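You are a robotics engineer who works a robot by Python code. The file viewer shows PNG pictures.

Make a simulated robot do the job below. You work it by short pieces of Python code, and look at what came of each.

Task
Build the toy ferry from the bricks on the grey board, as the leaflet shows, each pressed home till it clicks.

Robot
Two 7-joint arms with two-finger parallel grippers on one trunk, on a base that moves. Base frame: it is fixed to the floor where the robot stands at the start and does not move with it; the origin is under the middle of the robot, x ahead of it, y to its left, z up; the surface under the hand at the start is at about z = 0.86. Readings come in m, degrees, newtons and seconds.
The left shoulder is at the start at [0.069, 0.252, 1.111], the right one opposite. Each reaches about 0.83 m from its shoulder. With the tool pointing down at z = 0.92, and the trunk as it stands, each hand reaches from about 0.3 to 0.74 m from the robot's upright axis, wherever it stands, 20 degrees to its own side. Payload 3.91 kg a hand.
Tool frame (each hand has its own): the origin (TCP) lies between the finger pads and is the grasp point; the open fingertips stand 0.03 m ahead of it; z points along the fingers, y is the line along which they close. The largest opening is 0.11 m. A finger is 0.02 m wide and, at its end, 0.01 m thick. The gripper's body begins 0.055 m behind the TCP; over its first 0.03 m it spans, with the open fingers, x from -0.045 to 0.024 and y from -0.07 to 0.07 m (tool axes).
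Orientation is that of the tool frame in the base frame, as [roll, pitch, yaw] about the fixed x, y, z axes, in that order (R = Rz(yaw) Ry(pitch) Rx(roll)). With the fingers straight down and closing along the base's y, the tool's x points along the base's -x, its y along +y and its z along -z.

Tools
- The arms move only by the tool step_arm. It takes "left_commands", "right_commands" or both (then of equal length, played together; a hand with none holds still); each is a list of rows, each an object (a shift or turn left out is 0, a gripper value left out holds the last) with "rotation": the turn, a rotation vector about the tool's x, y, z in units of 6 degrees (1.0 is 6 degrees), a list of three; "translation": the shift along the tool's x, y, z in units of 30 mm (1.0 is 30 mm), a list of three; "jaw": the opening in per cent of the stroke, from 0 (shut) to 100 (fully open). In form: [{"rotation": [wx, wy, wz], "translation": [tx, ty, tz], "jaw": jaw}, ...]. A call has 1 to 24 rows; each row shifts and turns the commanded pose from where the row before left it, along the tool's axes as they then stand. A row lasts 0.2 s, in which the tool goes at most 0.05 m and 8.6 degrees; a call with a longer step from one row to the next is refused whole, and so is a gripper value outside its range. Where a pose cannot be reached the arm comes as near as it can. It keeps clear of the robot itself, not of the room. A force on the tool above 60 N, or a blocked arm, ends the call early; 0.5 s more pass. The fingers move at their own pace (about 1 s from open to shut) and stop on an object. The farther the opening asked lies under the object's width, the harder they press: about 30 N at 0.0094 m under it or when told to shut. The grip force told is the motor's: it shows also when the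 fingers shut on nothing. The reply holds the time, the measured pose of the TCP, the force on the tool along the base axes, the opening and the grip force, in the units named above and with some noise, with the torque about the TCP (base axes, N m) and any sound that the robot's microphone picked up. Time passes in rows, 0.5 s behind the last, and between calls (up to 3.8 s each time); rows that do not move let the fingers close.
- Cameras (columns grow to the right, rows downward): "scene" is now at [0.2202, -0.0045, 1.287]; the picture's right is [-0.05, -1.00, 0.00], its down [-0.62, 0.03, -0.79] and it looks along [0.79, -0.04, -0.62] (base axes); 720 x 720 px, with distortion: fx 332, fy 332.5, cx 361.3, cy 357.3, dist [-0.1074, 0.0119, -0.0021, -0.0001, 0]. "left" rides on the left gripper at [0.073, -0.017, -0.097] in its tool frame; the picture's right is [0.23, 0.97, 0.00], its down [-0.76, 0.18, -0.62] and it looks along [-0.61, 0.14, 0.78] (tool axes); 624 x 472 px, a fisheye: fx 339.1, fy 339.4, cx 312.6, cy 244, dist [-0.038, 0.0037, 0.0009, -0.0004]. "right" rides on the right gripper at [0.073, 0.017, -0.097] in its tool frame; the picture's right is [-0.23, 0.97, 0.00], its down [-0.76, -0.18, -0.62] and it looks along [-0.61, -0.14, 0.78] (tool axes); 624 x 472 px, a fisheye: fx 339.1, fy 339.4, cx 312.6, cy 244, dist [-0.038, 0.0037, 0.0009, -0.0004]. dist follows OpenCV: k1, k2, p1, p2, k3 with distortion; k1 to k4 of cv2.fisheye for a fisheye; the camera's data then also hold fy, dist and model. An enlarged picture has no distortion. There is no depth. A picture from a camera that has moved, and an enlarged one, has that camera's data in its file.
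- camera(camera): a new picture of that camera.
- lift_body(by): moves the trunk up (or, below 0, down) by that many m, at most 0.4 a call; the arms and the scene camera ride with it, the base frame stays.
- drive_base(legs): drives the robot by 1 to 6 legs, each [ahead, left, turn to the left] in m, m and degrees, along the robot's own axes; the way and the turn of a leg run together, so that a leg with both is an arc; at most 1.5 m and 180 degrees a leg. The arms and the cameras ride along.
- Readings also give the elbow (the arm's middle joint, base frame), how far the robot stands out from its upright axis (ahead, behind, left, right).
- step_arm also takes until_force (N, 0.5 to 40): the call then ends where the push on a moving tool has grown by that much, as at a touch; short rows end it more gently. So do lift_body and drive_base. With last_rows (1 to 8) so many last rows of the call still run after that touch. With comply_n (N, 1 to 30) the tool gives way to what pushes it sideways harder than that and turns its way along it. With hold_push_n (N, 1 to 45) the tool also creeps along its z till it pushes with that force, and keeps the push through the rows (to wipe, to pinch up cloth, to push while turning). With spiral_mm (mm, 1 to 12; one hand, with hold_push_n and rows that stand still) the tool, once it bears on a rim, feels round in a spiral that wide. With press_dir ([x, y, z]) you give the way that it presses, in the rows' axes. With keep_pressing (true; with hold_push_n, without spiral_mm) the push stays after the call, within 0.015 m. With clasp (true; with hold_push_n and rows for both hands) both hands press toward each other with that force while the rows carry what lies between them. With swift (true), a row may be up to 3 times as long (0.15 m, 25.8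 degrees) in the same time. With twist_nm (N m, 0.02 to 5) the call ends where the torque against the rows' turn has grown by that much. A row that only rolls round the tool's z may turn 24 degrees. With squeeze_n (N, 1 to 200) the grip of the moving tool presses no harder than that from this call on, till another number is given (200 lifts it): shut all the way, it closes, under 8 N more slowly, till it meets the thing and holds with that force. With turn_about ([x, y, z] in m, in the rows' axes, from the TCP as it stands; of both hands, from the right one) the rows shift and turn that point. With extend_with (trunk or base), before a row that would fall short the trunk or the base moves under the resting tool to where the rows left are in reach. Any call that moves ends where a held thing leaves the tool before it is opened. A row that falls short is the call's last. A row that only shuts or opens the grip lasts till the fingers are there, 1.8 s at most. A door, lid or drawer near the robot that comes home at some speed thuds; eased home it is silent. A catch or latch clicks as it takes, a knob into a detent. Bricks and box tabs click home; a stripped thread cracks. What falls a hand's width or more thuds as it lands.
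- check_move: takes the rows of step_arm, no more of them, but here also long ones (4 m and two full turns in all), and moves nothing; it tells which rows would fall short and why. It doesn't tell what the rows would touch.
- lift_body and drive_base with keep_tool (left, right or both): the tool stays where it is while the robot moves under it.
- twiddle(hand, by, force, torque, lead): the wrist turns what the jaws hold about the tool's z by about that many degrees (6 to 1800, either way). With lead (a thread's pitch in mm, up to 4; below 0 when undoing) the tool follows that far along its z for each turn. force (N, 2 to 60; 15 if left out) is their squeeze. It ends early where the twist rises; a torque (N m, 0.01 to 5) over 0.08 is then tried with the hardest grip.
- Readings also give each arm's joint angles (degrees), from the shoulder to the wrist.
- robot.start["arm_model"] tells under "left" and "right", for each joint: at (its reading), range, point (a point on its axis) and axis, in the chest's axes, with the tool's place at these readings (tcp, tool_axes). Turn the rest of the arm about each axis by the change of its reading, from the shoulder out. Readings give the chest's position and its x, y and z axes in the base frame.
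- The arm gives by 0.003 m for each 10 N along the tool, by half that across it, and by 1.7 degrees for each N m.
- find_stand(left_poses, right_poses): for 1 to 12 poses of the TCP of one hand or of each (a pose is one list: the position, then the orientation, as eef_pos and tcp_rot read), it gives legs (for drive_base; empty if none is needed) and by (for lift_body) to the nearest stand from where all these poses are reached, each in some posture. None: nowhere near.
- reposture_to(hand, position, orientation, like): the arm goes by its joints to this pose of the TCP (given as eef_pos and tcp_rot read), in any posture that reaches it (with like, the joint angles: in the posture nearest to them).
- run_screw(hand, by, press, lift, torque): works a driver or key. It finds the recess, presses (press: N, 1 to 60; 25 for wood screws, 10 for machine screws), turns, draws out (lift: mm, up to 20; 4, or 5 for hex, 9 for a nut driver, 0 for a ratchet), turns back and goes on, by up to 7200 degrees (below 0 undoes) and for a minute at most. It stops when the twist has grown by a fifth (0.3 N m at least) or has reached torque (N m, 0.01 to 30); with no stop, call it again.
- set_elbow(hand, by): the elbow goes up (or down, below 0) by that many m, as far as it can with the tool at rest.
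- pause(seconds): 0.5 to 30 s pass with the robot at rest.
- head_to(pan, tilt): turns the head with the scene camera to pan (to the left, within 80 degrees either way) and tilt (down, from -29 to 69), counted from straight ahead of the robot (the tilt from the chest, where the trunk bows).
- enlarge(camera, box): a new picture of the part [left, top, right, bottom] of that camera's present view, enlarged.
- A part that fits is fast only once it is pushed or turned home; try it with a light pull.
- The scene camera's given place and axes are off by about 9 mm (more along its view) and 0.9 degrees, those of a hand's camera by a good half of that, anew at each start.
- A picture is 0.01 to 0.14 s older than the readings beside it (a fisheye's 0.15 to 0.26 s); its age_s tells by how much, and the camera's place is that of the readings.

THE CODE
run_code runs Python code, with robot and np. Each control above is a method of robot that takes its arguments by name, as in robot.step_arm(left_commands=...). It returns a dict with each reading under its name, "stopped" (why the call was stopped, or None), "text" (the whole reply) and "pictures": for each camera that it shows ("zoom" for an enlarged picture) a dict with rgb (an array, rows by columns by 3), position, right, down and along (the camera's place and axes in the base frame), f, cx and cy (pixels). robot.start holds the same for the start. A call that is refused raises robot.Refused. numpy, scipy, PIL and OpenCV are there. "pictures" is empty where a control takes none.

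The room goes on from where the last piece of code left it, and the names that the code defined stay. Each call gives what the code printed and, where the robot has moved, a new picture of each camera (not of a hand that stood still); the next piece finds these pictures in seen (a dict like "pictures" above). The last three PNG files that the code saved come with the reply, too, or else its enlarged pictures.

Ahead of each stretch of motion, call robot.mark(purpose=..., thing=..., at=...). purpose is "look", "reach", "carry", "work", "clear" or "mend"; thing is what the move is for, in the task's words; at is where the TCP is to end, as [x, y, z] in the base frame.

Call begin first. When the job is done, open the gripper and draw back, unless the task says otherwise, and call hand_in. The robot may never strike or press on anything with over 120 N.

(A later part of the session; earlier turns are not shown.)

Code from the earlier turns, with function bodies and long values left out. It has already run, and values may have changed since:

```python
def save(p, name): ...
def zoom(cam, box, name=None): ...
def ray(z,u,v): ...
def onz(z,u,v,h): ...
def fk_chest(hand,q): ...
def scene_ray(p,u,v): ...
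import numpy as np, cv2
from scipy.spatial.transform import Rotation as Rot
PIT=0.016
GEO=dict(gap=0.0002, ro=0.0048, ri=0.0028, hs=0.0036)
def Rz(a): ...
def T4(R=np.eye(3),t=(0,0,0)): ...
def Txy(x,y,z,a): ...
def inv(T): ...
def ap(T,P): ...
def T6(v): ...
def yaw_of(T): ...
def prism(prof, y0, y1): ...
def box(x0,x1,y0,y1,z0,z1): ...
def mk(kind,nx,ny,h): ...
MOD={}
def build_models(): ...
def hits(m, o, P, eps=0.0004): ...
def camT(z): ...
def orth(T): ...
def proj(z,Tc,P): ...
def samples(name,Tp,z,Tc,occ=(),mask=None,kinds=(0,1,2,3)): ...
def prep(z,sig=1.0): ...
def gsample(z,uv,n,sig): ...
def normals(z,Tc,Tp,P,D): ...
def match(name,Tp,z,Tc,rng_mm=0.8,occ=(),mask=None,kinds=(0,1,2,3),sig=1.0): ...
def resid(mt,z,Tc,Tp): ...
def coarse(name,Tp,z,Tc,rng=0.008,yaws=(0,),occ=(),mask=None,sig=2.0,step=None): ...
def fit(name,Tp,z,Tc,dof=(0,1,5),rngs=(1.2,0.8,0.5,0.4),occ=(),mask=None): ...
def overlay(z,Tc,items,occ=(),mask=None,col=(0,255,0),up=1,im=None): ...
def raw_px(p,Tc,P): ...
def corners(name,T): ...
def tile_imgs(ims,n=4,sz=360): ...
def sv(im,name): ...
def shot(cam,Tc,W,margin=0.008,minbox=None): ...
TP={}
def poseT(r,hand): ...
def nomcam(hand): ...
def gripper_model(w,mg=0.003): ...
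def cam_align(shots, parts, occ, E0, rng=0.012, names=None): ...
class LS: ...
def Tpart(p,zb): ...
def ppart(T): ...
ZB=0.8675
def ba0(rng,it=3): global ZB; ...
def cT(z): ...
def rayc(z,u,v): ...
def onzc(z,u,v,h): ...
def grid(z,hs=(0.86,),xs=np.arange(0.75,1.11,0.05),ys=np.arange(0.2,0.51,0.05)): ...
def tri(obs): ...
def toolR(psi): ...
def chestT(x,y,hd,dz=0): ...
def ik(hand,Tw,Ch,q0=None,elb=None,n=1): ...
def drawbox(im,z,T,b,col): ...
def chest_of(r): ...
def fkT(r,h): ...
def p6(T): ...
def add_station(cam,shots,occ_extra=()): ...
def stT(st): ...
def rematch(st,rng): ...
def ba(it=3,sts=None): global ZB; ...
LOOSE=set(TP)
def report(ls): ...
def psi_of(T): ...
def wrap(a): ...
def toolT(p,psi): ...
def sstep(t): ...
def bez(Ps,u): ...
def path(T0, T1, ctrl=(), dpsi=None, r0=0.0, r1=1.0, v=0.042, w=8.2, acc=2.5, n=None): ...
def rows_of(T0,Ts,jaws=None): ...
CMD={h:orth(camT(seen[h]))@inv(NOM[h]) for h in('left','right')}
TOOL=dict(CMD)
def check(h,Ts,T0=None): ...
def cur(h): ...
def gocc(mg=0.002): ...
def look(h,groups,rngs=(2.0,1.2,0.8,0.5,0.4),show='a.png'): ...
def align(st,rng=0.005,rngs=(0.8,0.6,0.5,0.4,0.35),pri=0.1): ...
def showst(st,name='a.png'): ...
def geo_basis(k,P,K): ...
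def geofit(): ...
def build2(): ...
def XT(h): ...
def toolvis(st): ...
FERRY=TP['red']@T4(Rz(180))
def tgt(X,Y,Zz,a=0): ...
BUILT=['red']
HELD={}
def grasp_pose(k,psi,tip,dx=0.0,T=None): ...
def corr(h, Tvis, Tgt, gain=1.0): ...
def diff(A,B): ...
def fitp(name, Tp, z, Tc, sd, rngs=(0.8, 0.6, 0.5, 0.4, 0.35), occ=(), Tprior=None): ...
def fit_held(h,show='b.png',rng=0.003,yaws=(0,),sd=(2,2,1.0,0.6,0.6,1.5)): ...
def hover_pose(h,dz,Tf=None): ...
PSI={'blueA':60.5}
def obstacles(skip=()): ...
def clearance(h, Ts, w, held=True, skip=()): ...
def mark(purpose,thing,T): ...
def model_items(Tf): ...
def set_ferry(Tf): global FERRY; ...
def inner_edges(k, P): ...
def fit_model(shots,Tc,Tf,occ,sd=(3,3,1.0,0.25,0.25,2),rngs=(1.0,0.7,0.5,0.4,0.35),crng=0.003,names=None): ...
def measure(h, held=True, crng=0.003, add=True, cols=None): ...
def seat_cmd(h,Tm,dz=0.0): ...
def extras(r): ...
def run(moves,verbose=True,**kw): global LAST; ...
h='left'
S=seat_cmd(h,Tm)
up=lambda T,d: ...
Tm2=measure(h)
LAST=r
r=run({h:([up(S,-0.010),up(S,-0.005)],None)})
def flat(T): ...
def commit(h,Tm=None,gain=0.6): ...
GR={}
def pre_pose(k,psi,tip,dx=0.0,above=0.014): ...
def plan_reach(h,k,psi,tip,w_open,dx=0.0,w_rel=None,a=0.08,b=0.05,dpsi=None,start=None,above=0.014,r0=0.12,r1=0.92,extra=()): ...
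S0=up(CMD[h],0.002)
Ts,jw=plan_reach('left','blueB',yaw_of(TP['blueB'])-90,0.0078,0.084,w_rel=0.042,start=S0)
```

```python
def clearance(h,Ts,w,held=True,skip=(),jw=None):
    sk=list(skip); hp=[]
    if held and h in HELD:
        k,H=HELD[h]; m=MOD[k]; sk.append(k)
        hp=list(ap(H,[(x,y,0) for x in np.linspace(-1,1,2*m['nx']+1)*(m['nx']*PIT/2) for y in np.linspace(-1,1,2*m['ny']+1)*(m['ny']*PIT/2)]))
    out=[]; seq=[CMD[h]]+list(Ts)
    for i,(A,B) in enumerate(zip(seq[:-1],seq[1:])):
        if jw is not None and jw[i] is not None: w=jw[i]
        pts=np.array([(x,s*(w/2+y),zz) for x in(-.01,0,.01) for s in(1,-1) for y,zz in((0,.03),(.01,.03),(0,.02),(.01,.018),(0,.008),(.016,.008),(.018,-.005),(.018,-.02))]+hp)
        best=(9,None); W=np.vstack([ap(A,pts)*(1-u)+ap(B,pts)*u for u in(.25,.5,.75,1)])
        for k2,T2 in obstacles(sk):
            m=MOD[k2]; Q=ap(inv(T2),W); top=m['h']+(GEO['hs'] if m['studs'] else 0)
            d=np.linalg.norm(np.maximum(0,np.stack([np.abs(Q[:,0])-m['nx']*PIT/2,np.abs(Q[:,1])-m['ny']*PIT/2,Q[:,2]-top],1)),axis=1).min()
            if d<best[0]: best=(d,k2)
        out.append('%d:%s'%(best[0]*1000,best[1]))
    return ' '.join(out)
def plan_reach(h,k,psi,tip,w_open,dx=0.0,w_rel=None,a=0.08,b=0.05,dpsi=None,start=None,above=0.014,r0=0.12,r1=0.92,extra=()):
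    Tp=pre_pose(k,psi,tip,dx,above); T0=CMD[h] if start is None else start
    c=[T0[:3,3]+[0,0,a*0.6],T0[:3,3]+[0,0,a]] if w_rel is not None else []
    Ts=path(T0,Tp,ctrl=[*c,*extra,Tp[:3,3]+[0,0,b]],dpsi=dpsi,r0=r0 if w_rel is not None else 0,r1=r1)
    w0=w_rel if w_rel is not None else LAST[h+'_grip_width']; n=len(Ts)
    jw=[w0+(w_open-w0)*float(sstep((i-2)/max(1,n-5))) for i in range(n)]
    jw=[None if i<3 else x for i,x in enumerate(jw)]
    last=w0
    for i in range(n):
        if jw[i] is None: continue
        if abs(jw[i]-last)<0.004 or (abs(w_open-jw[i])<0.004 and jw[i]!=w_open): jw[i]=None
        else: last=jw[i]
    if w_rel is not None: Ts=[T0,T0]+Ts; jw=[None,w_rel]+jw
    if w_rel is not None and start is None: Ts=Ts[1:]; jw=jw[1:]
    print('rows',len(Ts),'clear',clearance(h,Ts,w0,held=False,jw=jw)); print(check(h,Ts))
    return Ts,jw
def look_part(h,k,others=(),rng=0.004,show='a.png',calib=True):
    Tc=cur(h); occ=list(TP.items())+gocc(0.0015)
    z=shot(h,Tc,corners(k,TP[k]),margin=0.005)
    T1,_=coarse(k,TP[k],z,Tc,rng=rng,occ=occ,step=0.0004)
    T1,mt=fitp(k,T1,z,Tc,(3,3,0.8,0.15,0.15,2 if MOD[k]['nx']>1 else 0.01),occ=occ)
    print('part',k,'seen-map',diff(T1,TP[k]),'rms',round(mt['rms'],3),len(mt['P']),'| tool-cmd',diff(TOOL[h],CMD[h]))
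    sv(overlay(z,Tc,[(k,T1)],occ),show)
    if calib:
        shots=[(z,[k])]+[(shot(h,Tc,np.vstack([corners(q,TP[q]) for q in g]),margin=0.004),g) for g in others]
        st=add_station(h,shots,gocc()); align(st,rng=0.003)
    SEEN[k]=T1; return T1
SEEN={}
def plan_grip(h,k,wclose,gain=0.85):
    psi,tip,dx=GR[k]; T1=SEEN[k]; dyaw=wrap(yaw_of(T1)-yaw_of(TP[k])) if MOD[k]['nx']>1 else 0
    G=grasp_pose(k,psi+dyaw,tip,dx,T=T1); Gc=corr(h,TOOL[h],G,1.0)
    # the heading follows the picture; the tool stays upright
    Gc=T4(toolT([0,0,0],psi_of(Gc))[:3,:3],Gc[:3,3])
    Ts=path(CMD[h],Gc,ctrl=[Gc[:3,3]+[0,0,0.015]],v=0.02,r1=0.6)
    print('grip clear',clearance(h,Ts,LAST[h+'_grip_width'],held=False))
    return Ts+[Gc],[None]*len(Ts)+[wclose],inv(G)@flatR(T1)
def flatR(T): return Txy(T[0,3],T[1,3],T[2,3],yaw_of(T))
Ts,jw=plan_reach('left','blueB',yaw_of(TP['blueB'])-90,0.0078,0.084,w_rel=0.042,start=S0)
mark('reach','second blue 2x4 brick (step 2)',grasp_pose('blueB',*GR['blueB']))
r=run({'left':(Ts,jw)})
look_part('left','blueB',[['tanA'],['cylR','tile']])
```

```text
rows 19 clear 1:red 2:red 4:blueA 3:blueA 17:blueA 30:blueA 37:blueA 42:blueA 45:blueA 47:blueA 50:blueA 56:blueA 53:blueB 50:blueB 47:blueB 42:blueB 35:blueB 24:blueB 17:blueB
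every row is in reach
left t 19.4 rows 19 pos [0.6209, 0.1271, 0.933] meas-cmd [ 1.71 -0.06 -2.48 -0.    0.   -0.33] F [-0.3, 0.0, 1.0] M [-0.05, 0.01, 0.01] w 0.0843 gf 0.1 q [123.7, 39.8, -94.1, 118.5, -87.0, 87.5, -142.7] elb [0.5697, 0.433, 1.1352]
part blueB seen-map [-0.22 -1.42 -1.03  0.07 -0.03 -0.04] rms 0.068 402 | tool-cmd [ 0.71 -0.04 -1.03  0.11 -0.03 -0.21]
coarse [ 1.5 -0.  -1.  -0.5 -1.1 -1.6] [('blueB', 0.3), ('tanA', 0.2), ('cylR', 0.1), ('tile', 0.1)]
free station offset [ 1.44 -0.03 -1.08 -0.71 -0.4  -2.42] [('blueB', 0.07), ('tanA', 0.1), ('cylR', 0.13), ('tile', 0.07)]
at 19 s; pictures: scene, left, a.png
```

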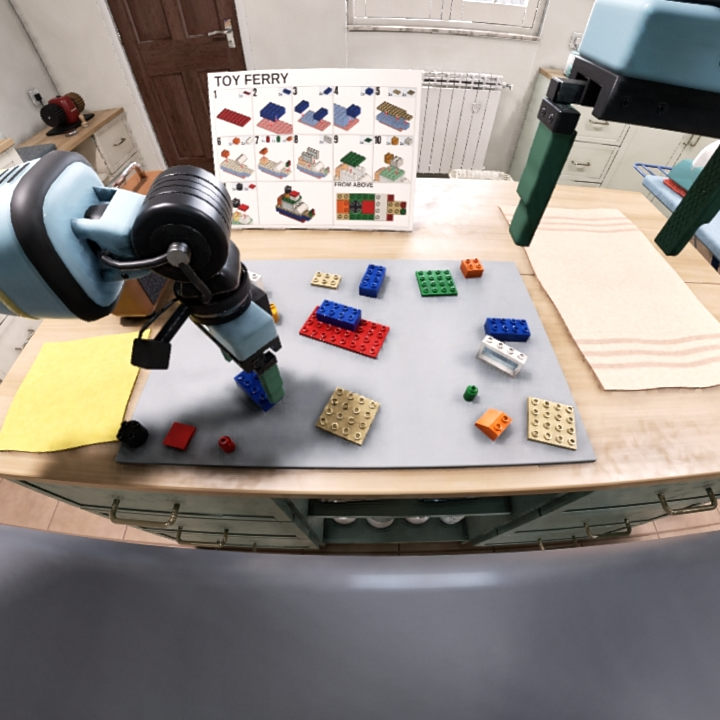

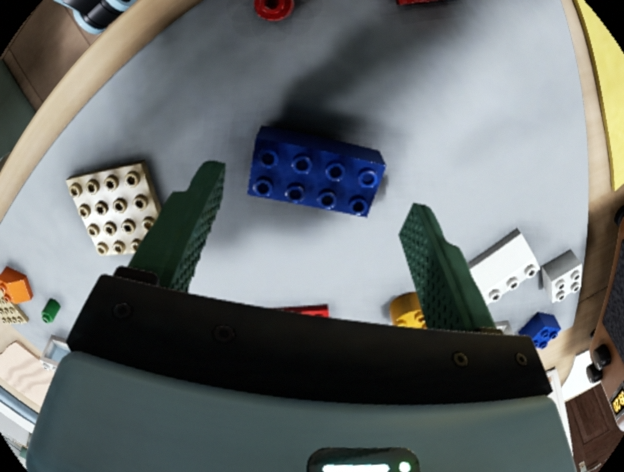

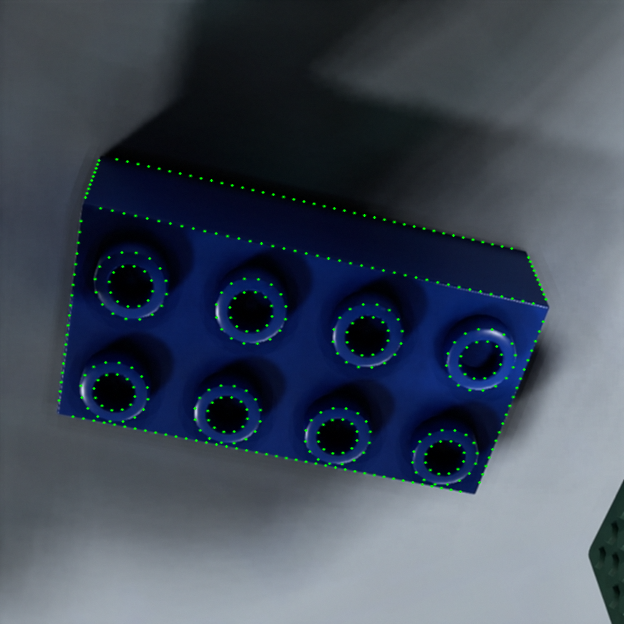

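```python
def do_grip(h,k,wclose,**kw):
    Ts,jw,H=plan_grip(h,k,wclose); r=run({h:(Ts,jw)},**kw); HELD[h]=(k,H); fit_held(h); return r
def plan_carry(h,psi,dz=0.012,off=(0,0),a=0.07,b=0.06,dpsi=None,r0=0.1,r1=0.85,extra=(),endc=(0,0)):
    k,H=HELD[h]; PSI[k]=psi; Th=hover_pose(h,dz); Th[:3,3]+=FERRY[:3,:2]@np.array(off); T0=CMD[h]; e=FERRY[:3,:2]@np.array(endc)
    Ts=path(T0,Th,ctrl=[T0[:3,3]+[0,0,a*0.6],T0[:3,3]+[0,0,a],*extra,Th[:3,3]+[0,0,b]+e,Th[:3,3]+[0,0,b*0.55]+e*0.55],dpsi=dpsi,r0=r0,r1=r1)
    print('rows',len(Ts),'clear',clearance(h,Ts,LAST[h+'_grip_width'])); print(check(h,Ts)); return Ts
r=do_grip('left','blueB',0.05)
Ts=plan_carry('left',-29.5,off=(0,-0.004),a=0.05,b=0.045,endc=(0,-0.008))
```

```text
grip clear 14:blueB 8:blueB 8:blueB 8:blueB
left t 21.2 rows 5 pos [0.6199, 0.1258, 0.9055] meas-cmd [ 1.64  0.02 -0.28  0.08  0.07 -0.41] F [-0.4, 0.6, 1.2] M [-0.01, 0.03, -0.02] w 0.0629 gf 30.0 q [120.5, 39.6, -95.8, 118.6, -90.9, 85.3, -142.2] elb [0.574, 0.4282, 1.119]
held blueB pos [-0.69 -0.12 36.72] tilt [-0.    0.01] yaw -0.05 rms 0.074 362 world z 0.867
rows 7 clear 51:tanA 52:tanA 54:tanA 42:red 22:blueA 5:blueA 3:blueA
every row is in reach
at 21 s; pictures: scene, left, b.png
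```

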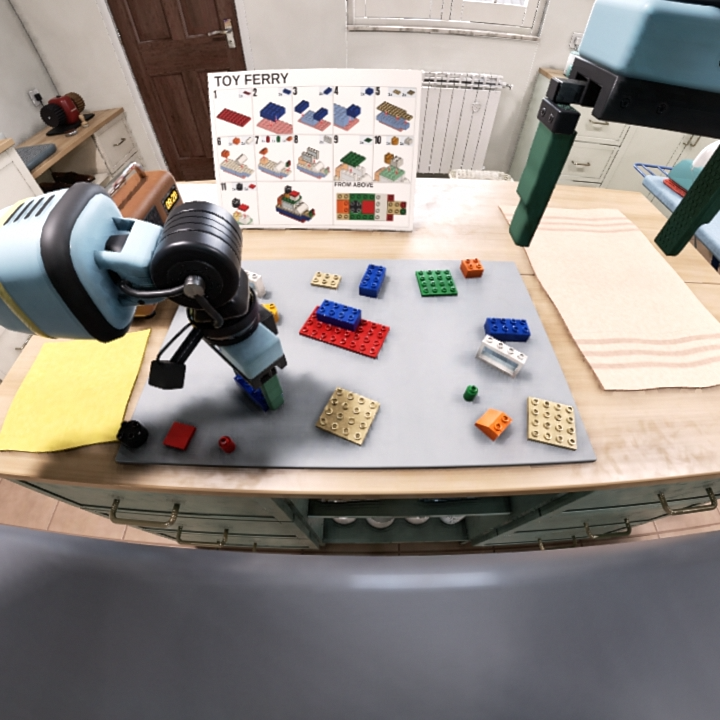

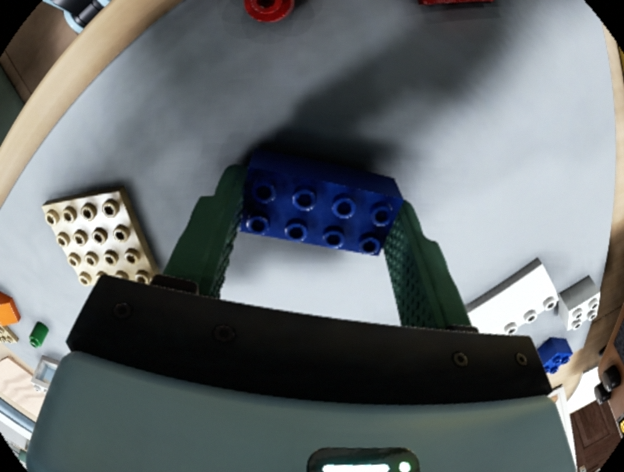

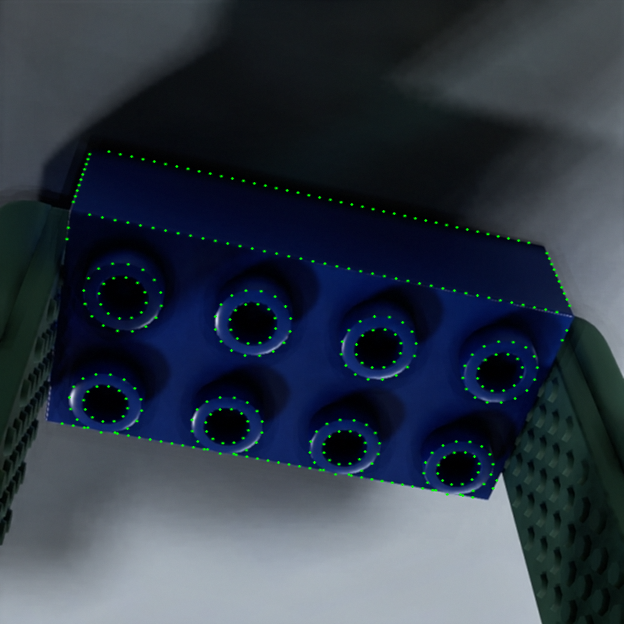

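```python
def plan_carry(h,psi,dz=0.012,off=(0,0),a=0.07,b=0.06,dpsi=None,r0=0.1,r1=0.85,extra=(),endc=(0,0),acc=3.5):
    k,H=HELD[h]; PSI[k]=psi; Th=hover_pose(h,dz); Th[:3,3]+=FERRY[:3,:2]@np.array(off); T0=CMD[h]; e=FERRY[:3,:2]@np.array(endc)
    Th=toolT(Th[:3,3],psi_of(Th)) if np.abs(Th[:2,2]).max()<0.008 else Th
    Ts=path(T0,Th,ctrl=[T0[:3,3]+[0,0,a*0.6],T0[:3,3]+[0,0,a],*extra,Th[:3,3]+[0,0,b]+e,Th[:3,3]+[0,0,b*0.55]+e*0.55],dpsi=dpsi,r0=r0,r1=r1,acc=acc)
    print('rows',len(Ts),'clear',clearance(h,Ts,LAST[h+'_grip_width'])); print(check(h,Ts)); return Ts
Ts=plan_carry('left',-29.5,off=(0,-0.005),a=0.05,b=0.045,endc=(0,-0.008))
mark('carry','second blue 2x4 brick (step 2)',hover_pose('left',0))
r=run({'left':(Ts,None)})
Tm=measure('left')
```

```text
rows 8 clear 51:tanA 52:tanA 54:tanA 50:red 36:red 15:blueA 6:blueA 5:blueA
every row is in reach
left t 23.3 rows 8 pos [0.7019, 0.0248, 0.9219] meas-cmd [ 2.01 -0.04 -1.2   0.3  -0.29 -0.5 ] F [-0.4, 0.4, -0.8] M [0.0, 0.01, -0.01] w 0.0629 gf 30.2 q [122.3, 19.5, -94.5, 89.5, -87.0, 86.7, -132.3] elb [0.6033, 0.3166, 1.125]
held blueB pos [-0.6  -0.31 36.48] tilt [0.24 0.29] yaw 0.1 rms 0.075 361 world z 0.8849
model fit d [ 1.24  0.85 -1.45  0.02  0.09  0.05] sd [0.03 0.07 0.07 0.13 0.08 0.06] rms 0.079 N 560
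held vs seat: mm [-2.32 -6.44 11.92] tilt [-0.11 -0.19] yaw -0.49 | tool-cmd [ 0.08  1.17 -1.76  0.25 -0.11 -0.29]
at 23 s; pictures: scene, left, a.png
```

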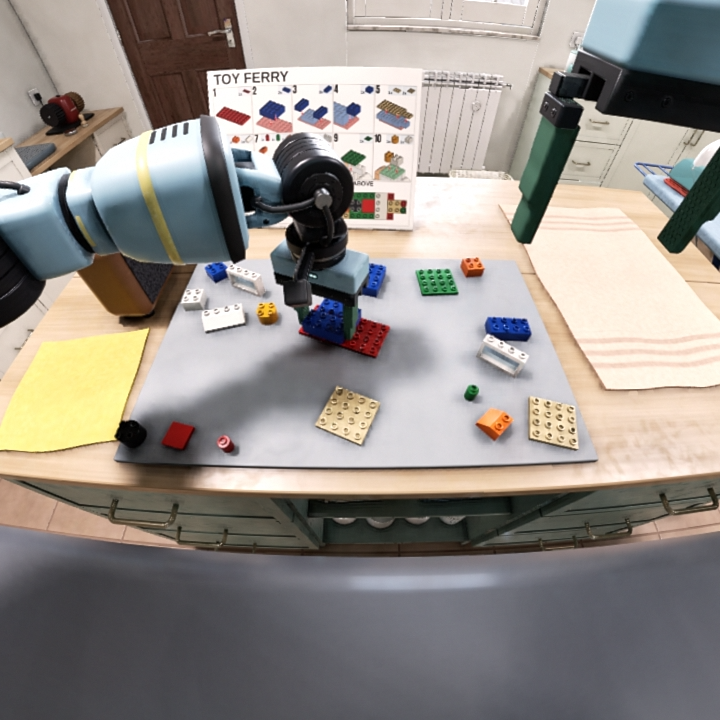

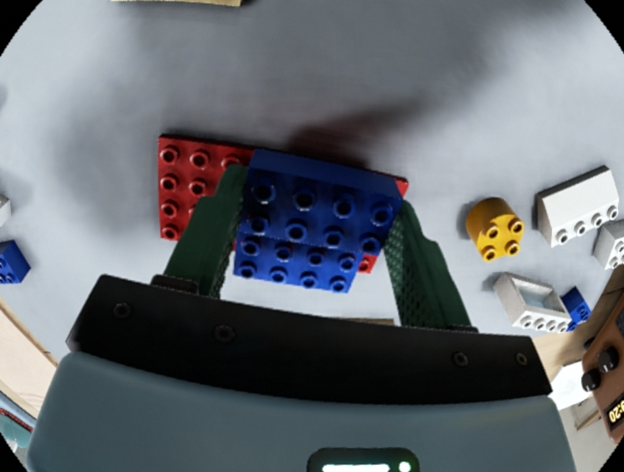

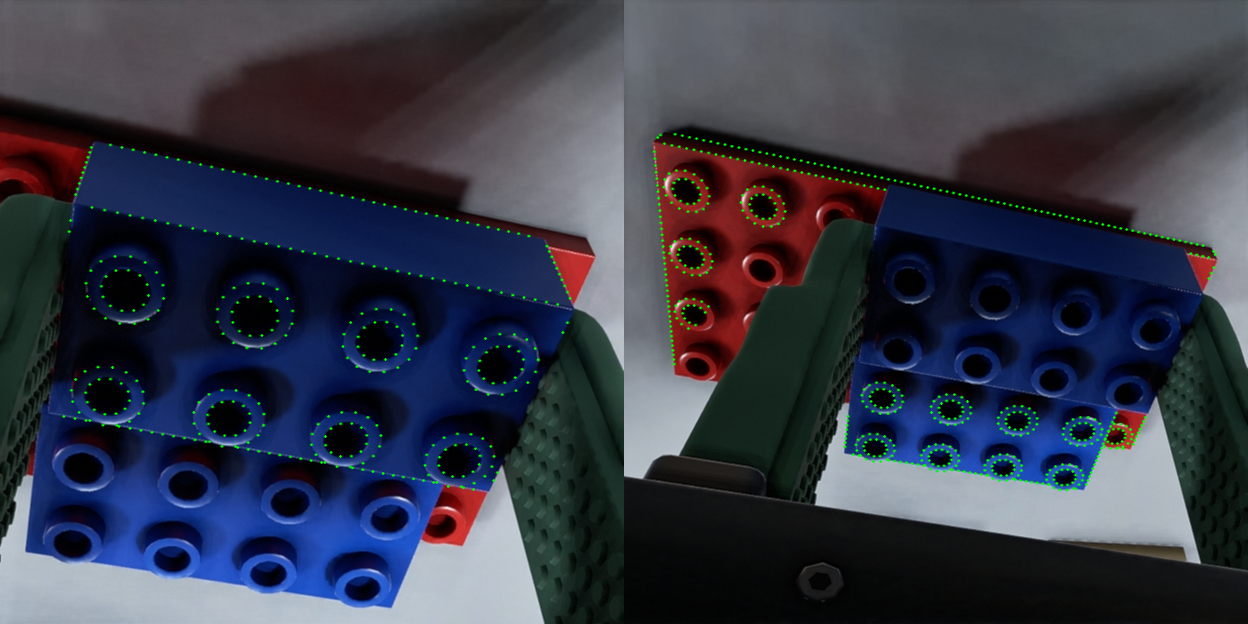

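```python
SEAT={}
def set_down(h,Tm,zs=(0.0095,0.007,0.005,0.0028),fr=(0.5,0.9,1,1),bias=(0,0),meas=True):
    S=seat_cmd(h,Tm); S[:3,3]+=FERRY[:3,:2]@np.array(bias); T0=CMD[h]; Ts=[]
    rv=Rot.from_matrix(T0[:3,:3].T@S[:3,:3]).as_rotvec()
    for z_,f in zip(zs,fr):
        p=T0[:3,3]+f*(S[:3,3]-T0[:3,3]); p[2]=S[2,3]+z_; Ts.append(T4(T0[:3,:3]@Rot.from_rotvec(rv*min(1,f*1.3)).as_matrix(),p))
    SEAT[h]=S; r=run({h:(Ts,None)})
    return measure(h) if meas else None
Tm=set_down('left',Tm,bias=(0,-0.0001))
```

```text
left t 24.4 rows 4 pos [0.7065, 0.0197, 0.9149] meas-cmd [ 2.15  0.1   0.92  0.21 -0.22 -0.39] F [-0.4, 1.2, 4.1] M [0.11, -0.1, 0.03] w 0.0629 gf 29.7 q [121.5, 18.2, -94.8, 87.4, -87.3, 86.5, -132.6] elb [0.6078, 0.3105, 1.1264]
held blueB pos [-0.53 -0.31 36.4 ] tilt [0.2  0.24] yaw 0.07 rms 0.081 359 world z 0.8787
model fit d [ 1.97  0.86 -0.22  0.06  0.15  0.04] sd [0.03 0.07 0.07 0.13 0.08 0.06] rms 0.075 N 638
held vs seat: mm [-0.27 -0.77  4.56] tilt [-0.19  0.18] yaw 0.15 | tool-cmd [-0.55  1.1   1.17  0.15  0.07 -0.19]
at 24 s; pictures: scene, left, a.png
```

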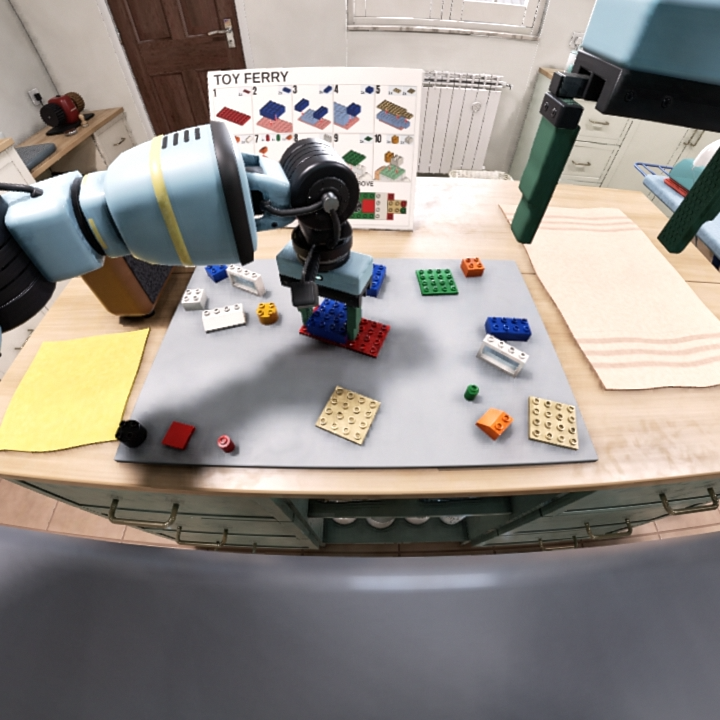

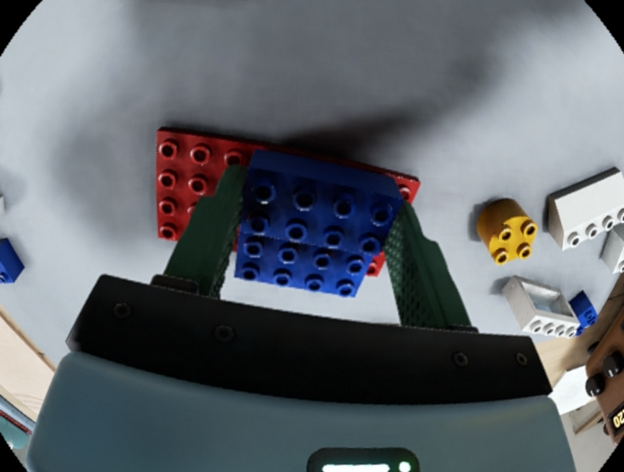

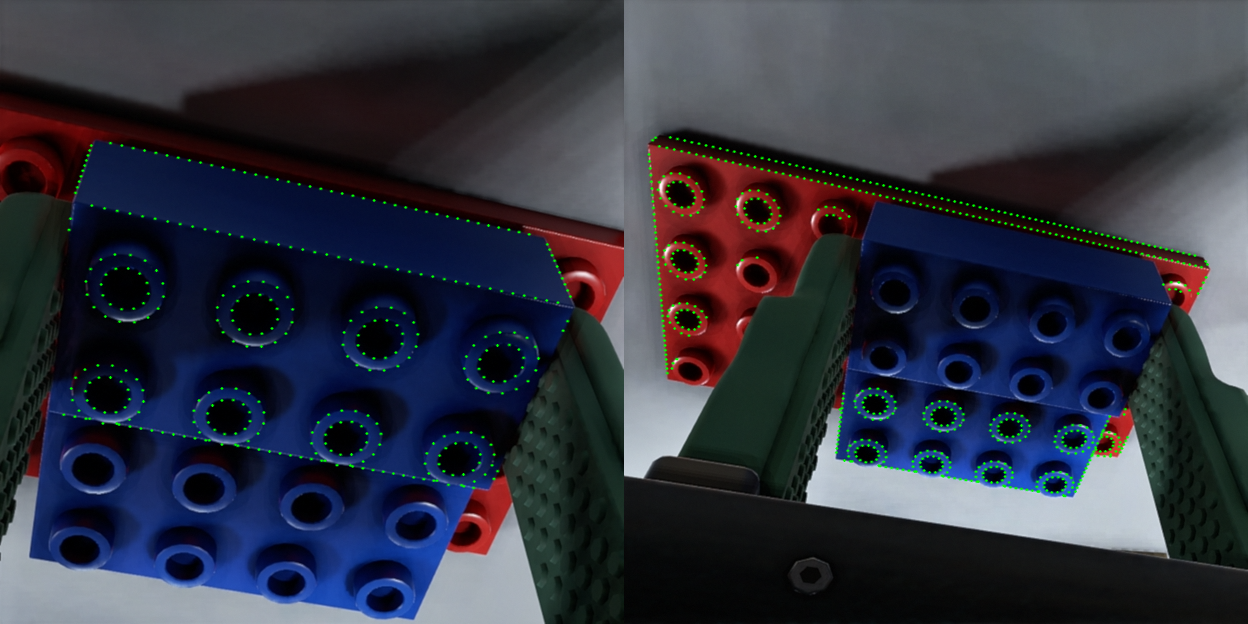

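```python
def nudge(h,Tm,lift=0.0056,end=0.0024):
    k,H=HELD[h]; want=hover_pose(h,0,Tm); d=want[:3,3]-TOOL[h][:3,3]; dpsi=wrap(psi_of(want)-psi_of(TOOL[h]))
    S=SEAT[h].copy(); S[:2,3]+=d[:2]; S[:3,:3]=Rz(dpsi)@S[:3,:3]; SEAT[h]=S
    r=run({h:([up(S,lift),up(S,lift),up(S,end)],None)}); return measure(h)
Tm=nudge('left',Tm)
```

```text
left t 25.1 rows 3 pos [0.7047, 0.0182, 0.9137] meas-cmd [-0.04 -0.75  0.12 -0.04  0.15 -0.44] F [-0.3, 0.3, 2.9] M [-0.02, -0.03, 0.0] w 0.0629 gf 29.6 q [121.4, 18.1, -94.7, 87.2, -87.2, 86.4, -132.8] elb [0.6059, 0.3119, 1.1263]
held blueB pos [-0.51 -0.31 36.38] tilt [0.18 0.23] yaw 0.08 rms 0.082 360 world z 0.8782
model fit d [ 2.02  0.31 -0.49  0.03  0.04  0.04] sd [0.03 0.07 0.07 0.13 0.08 0.06] rms 0.086 N 632
held vs seat: mm [ 0.12 -0.3   4.35] tilt [-0.25  0.31] yaw -0.02 | tool-cmd [-1.06  1.48  1.04  0.06  0.28 -0.21]
at 25 s; pictures: scene, a.png
```

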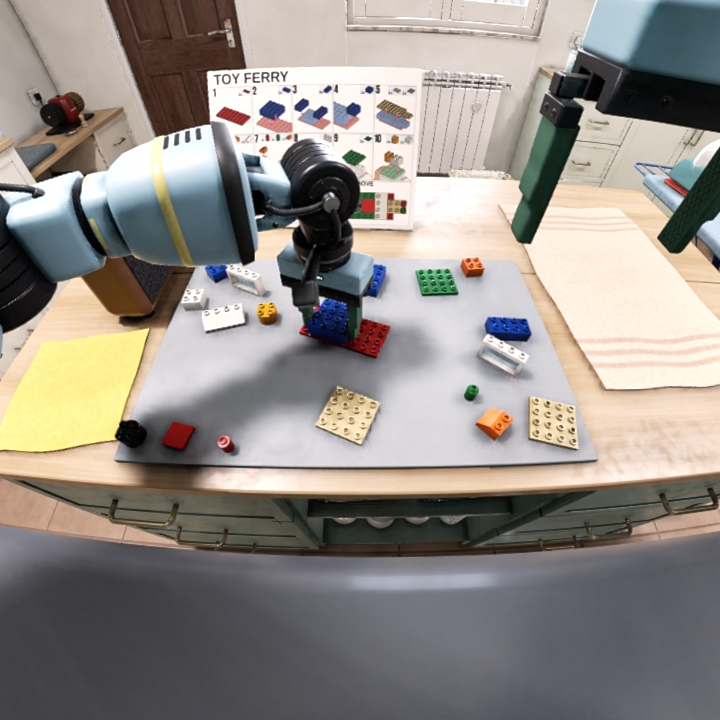

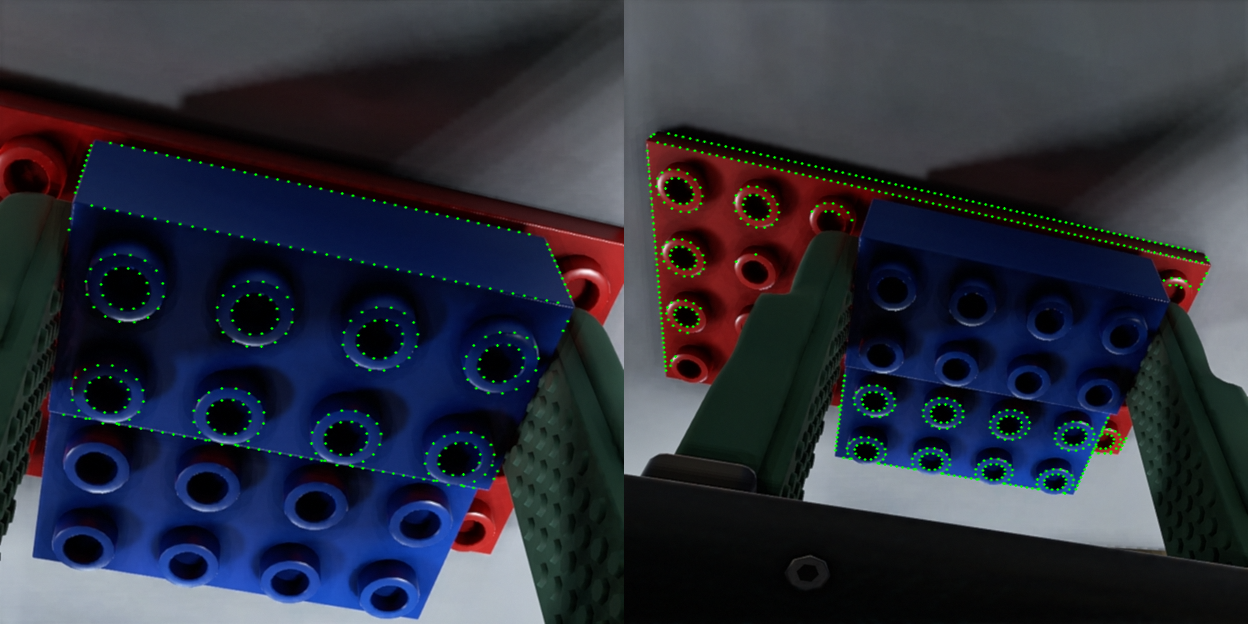

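```python
def press(h,depth=0.012,hold=2,back=True,meas=True,step=0.004):
    S=SEAT[h]; z0=CMD[h][2,3]-S[2,3]; n=max(1,int(np.ceil((z0+depth)/step))); zs=list(np.linspace(z0,-depth,n+1)[1:])+[-depth]*hold
    if back: zs+=[-depth*0.45,-0.0003]
    r=run({h:([up(S,d) for d in zs],None)})
    return measure(h) if meas else None
mark('work','second blue 2x4 brick (step 2)',SEAT['left'])
Tm=press('left')
```

```text
** stopped: None ['heard: click']
left t 27.1 rows 8 pos [0.7076, 0.0175, 0.9114] meas-cmd [ 2.86 -1.45  0.52 -0.14 -0.02 -0.34] F [0.9, 1.1, 1.8] M [-0.1, -0.01, -0.03] w 0.0629 gf 30.0 q [121.0, 18.1, -94.7, 87.1, -87.7, 86.2, -132.8] elb [0.607, 0.3116, 1.122]
held blueB pos [-0.51 -0.28 36.42] tilt [0.05 0.17] yaw 0.09 rms 0.062 362 world z 0.8751
model fit d [3.22 3.05 0.38 0.05 0.08 0.13] sd [0.03 0.07 0.07 0.14 0.08 0.06] rms 0.088 N 602
held vs seat: mm [ 0.09 -0.22  0.38] tilt [-0.25  0.19] yaw -0.14 | tool-cmd [ 0.62 -0.88  0.68 -0.09  0.05 -0.22]
at 27 s; pictures: scene, left, a.png
```

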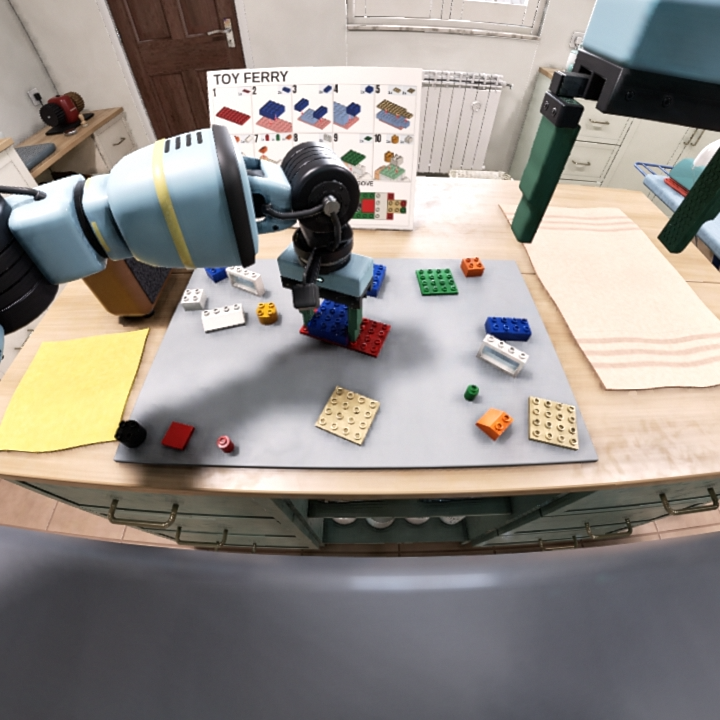

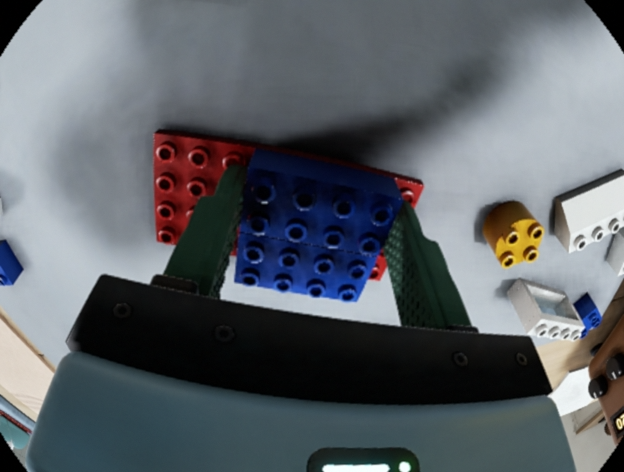

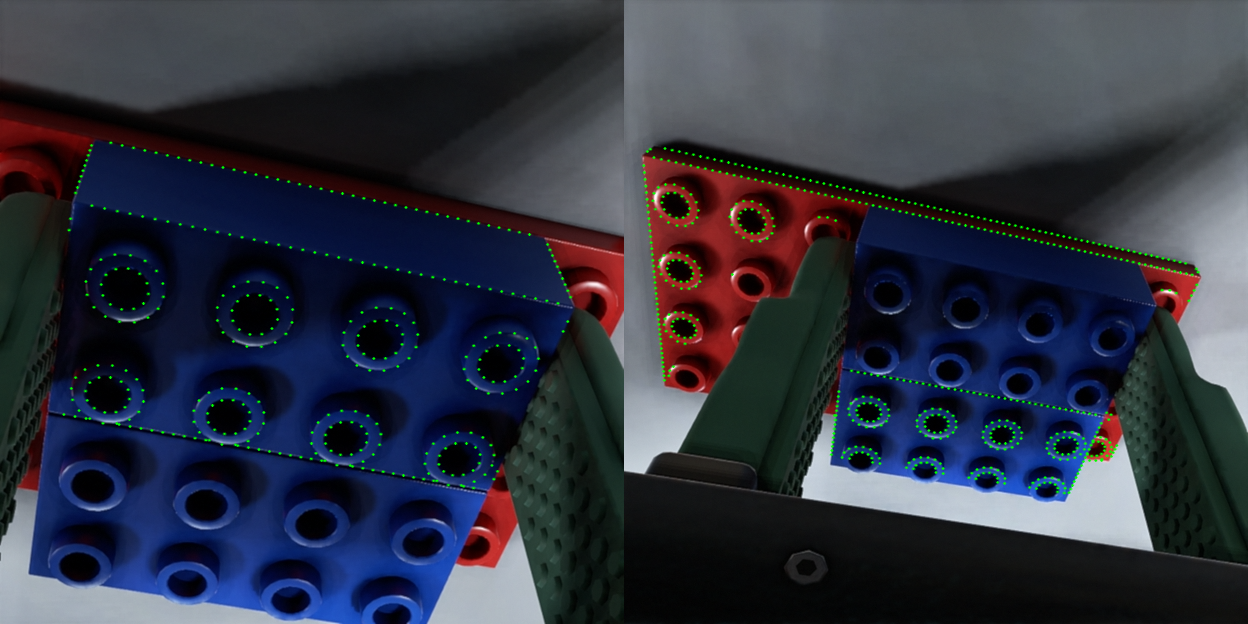

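```python
def upd_ferry(Tm,gain=0.7):
    a=yaw_of(FERRY)+gain*wrap(yaw_of(Tm)-yaw_of(FERRY)); p=FERRY[:3,3]+gain*(Tm[:3,3]-FERRY[:3,3]); set_ferry(Txy(p[0],p[1],ZB,a))
def plan_park(h,Tp,w_rel,w_open=None,a=0.08,dpsi=None,extra=(),r0=0.15):
    T0=CMD[h]; Ts=path(T0,Tp,ctrl=[T0[:3,3]+[0,0,a*0.6],T0[:3,3]+[0,0,a],*extra],dpsi=dpsi,r0=r0)
    jw=[None]*len(Ts)
    if w_open is not None: jw[min(4,len(Ts)-1)]=w_open
    Ts=[T0]+Ts; jw=[w_rel]+jw
    print('rows',len(Ts),'clear',clearance(h,Ts,w_rel,held=False,jw=jw)); print(check(h,Ts)); return Ts,jw
def delay(h,plan,n=1): return [CMD[h]]*n+list(plan[0]),[None]*n+list(plan[1])
commit('left',Tm,0.8)
cur('right'); print(diff(TOOL['right'],CMD['right']),diff(poseT(LAST,'right'),CMD['right']))
pl=plan_park('left',toolT([0.68,0.26,1.0],10),0.076,0.052)
pr=plan_reach('right','blueD',yaw_of(TP['blueD'])-90,0.0078,0.084,b=0.12)
mark('reach','blue 2x4 brick (step 3)',grasp_pose('blueD',*GR['blueD']))
r=run({'left':pl,'right':delay('right',pr)})
look_part('right','blueD',[['winR'],['green']])
```

```text
[ 0.07 -0.75 -0.86  0.11  0.01 -0.04] [ 0.1  -0.42  0.1  -0.03 -0.07  0.1 ]
rows 11 clear 2:red 3:red 5:blueB 19:blueB 43:blueB 56:blueB 72:blueB 80:slopeW 85:slopeW 86:slopeW 87:slopeW
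every row is in reach
rows 10 clear 222:winR 207:winR 182:winR 157:winR 127:winR 95:winR 63:winR 35:winR 23:blueD 17:blueD
every row is in reach
left t 29.9 rows 11 pos [0.6804, 0.26, 1.0001] meas-cmd [ 0.4   0.    0.1   0.13 -0.18 -0.1 ] F [0.1, -0.1, 0.9] M [-0.02, 0.0, 0.0] w 0.0519 gf 0.1 q [131.9, 57.4, -92.7, 111.0, -80.7, 95.2, -108.3] elb [0.5103, 0.5135, 1.1552]
right t 29.9 rows 11 pos [0.6775, -0.2539, 0.9341] meas-cmd [ 1.48  0.98 -1.38  0.   -0.    0.24] F [0.4, 0.4, 0.4] M [0.0, 0.01, -0.04] w 0.0837 gf 0.0 q [124.1, 42.0, -95.4, 95.8, -86.2, 87.7, -123.8] elb [0.4413, -0.4508, 1.133]
part blueD seen-map [-2.25 -0.54 -1.48  0.03  0.03 -0.2 ] rms 0.073 395 | tool-cmd [-0.18 -0.09  0.07  0.22  0.12  0.05]
coarse [ 1.   2.2  0.1 -0.7  2.  -1.5] [('blueD', 0.4), ('winR', 0.2)]
free station offset [ 1.55  2.32  0.22 -0.14 -0.01 -4.75] [('blueD', 0.08), ('winR', 0.07)]
at 30 s; pictures: scene, right, left, a.png
```

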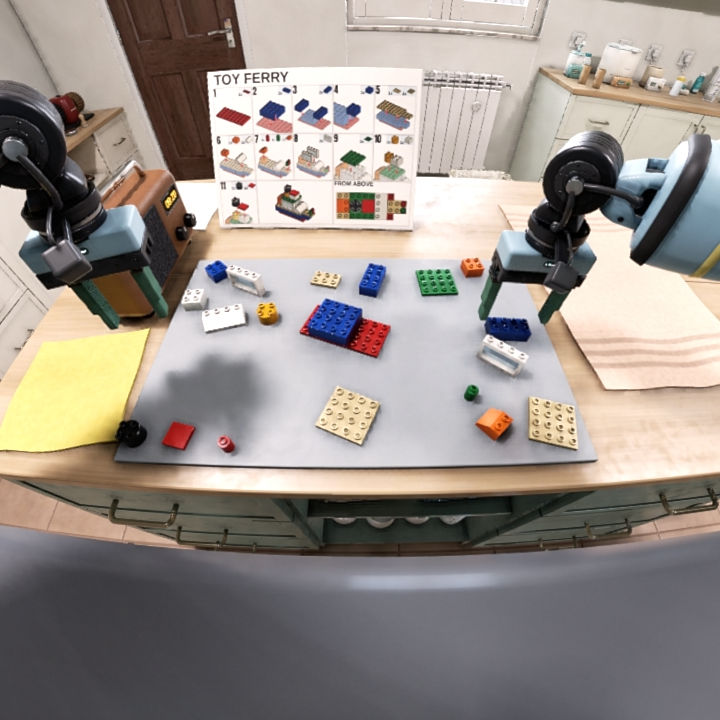

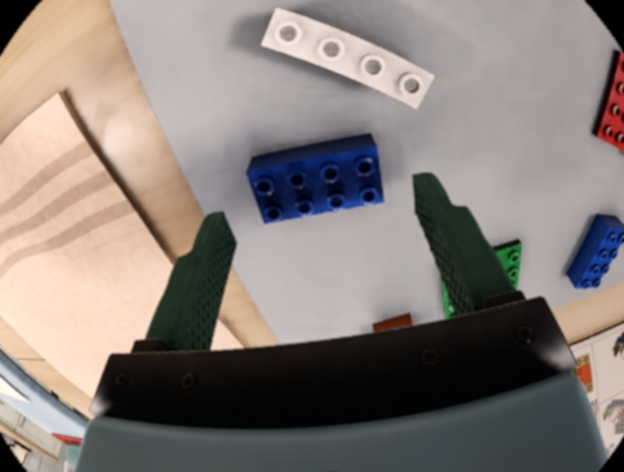

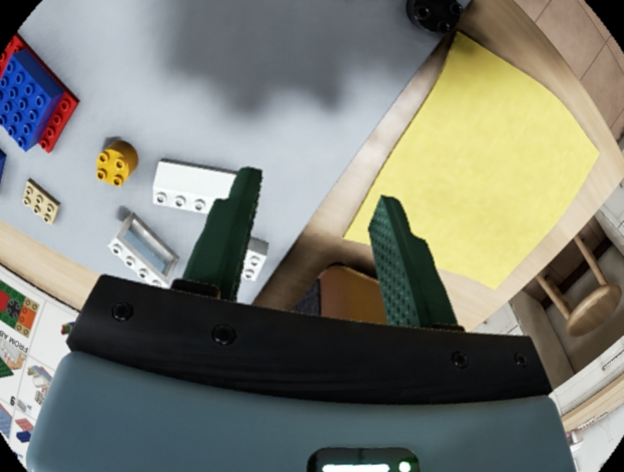

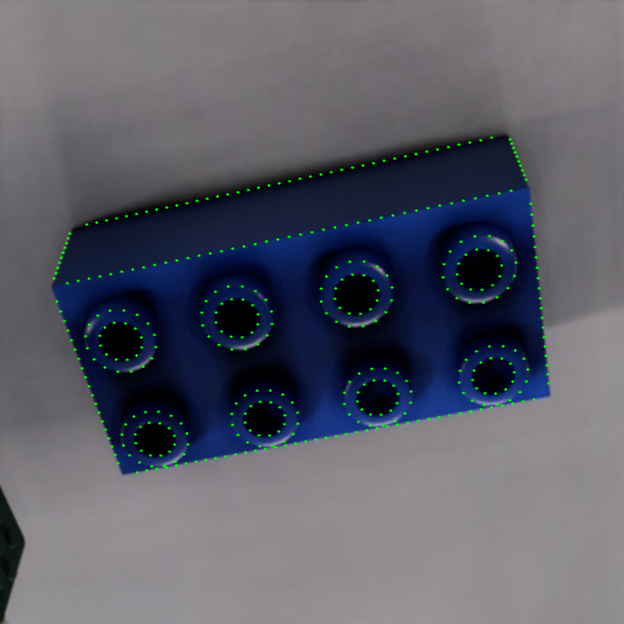

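```python
STN=np.array([.0007]*3+[.0015]*3)
ls=ba(3); report(ls)
set_ferry(Txy(FERRY[0,3],FERRY[1,3],ZB,yaw_of(FERRY)))
look_part('right','blueD',calib=False)
r=do_grip('right','blueD',0.05)
Ts=plan_carry('right',-119.5,off=(0.005,0),a=0.09,b=0.05,endc=(0.008,0),r0=0.15)
```

```text
zb 0.86768 [0.00094]
left [-3.34 -0.97 -3.65  3.59  3.33  0.32] [0.48 0.55 0.97 0.97 1.26 1.45]
right [-3.39 -6.8  -3.59 -0.44  0.27 -5.03] [0.52 0.56 1.01 1.1  1.43 1.54]
scene [-7.58  5.97 -1.67  7.36  0.55 -9.57] [0.81 0.75 1.05 1.11 1.52 1.54]
left [-0.37  0.03 -0.6  -0.93  0.15  1.14] 0.138
right [-0.87 -0.61 -0.51  2.24 -0.04  0.61] 0.189
scene [-0.05  0.11  0.27  0.26  0.09 -0.18] 0.083
left [ 0.39 -0.29  0.98  2.08 -0.43  1.22] 0.12
right [ 0.01 -1.42 -0.   -0.88 -1.02 -0.13] 0.243
left [-0.96  0.58  0.24 -1.    0.23 -0.9 ] 0.14
left [ 0.6   0.19 -0.77 -0.21  0.25 -1.4 ] 0.085
right [ 0.5   1.05  0.13 -0.96  0.95 -0.95] 0.081
part blueD seen-map [-1.05 -0.22 -0.98  0.02  0.04 -0.15] rms 0.068 393 | tool-cmd [-0.18 -0.09  0.07  0.22  0.12  0.05]
grip clear 14:blueD 9:blueD 9:blueD 9:blueD
right t 31.5 rows 5 pos [0.6745, -0.256, 0.9029] meas-cmd [ 0.25 -0.71 -1.54  0.12  0.08 -0.16] F [-0.1, 0.5, 0.2] M [0.04, 0.01, -0.02] w 0.0627 gf 29.8 q [121.1, 42.3, -96.4, 96.3, -88.7, 85.0, -123.1] elb [0.4391, -0.4549, 1.12]
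held blueD pos [-2.000e-02  1.010e+00  3.585e+01] tilt [-0.11  0.1 ] yaw -0.2 rms 0.092 354 world z 0.869
rows 19 clear 25:winR 24:winR 20:winR 21:winR 23:winR 22:winR 21:winR 23:winR 27:winR 30:winR 36:winR 45:winR 56:red 50:red 46:red 39:blueA 16:blueA 5:blueB 4:blueB
every row is in reach
at 32 s; pictures: scene, right, a.png, b.png
```

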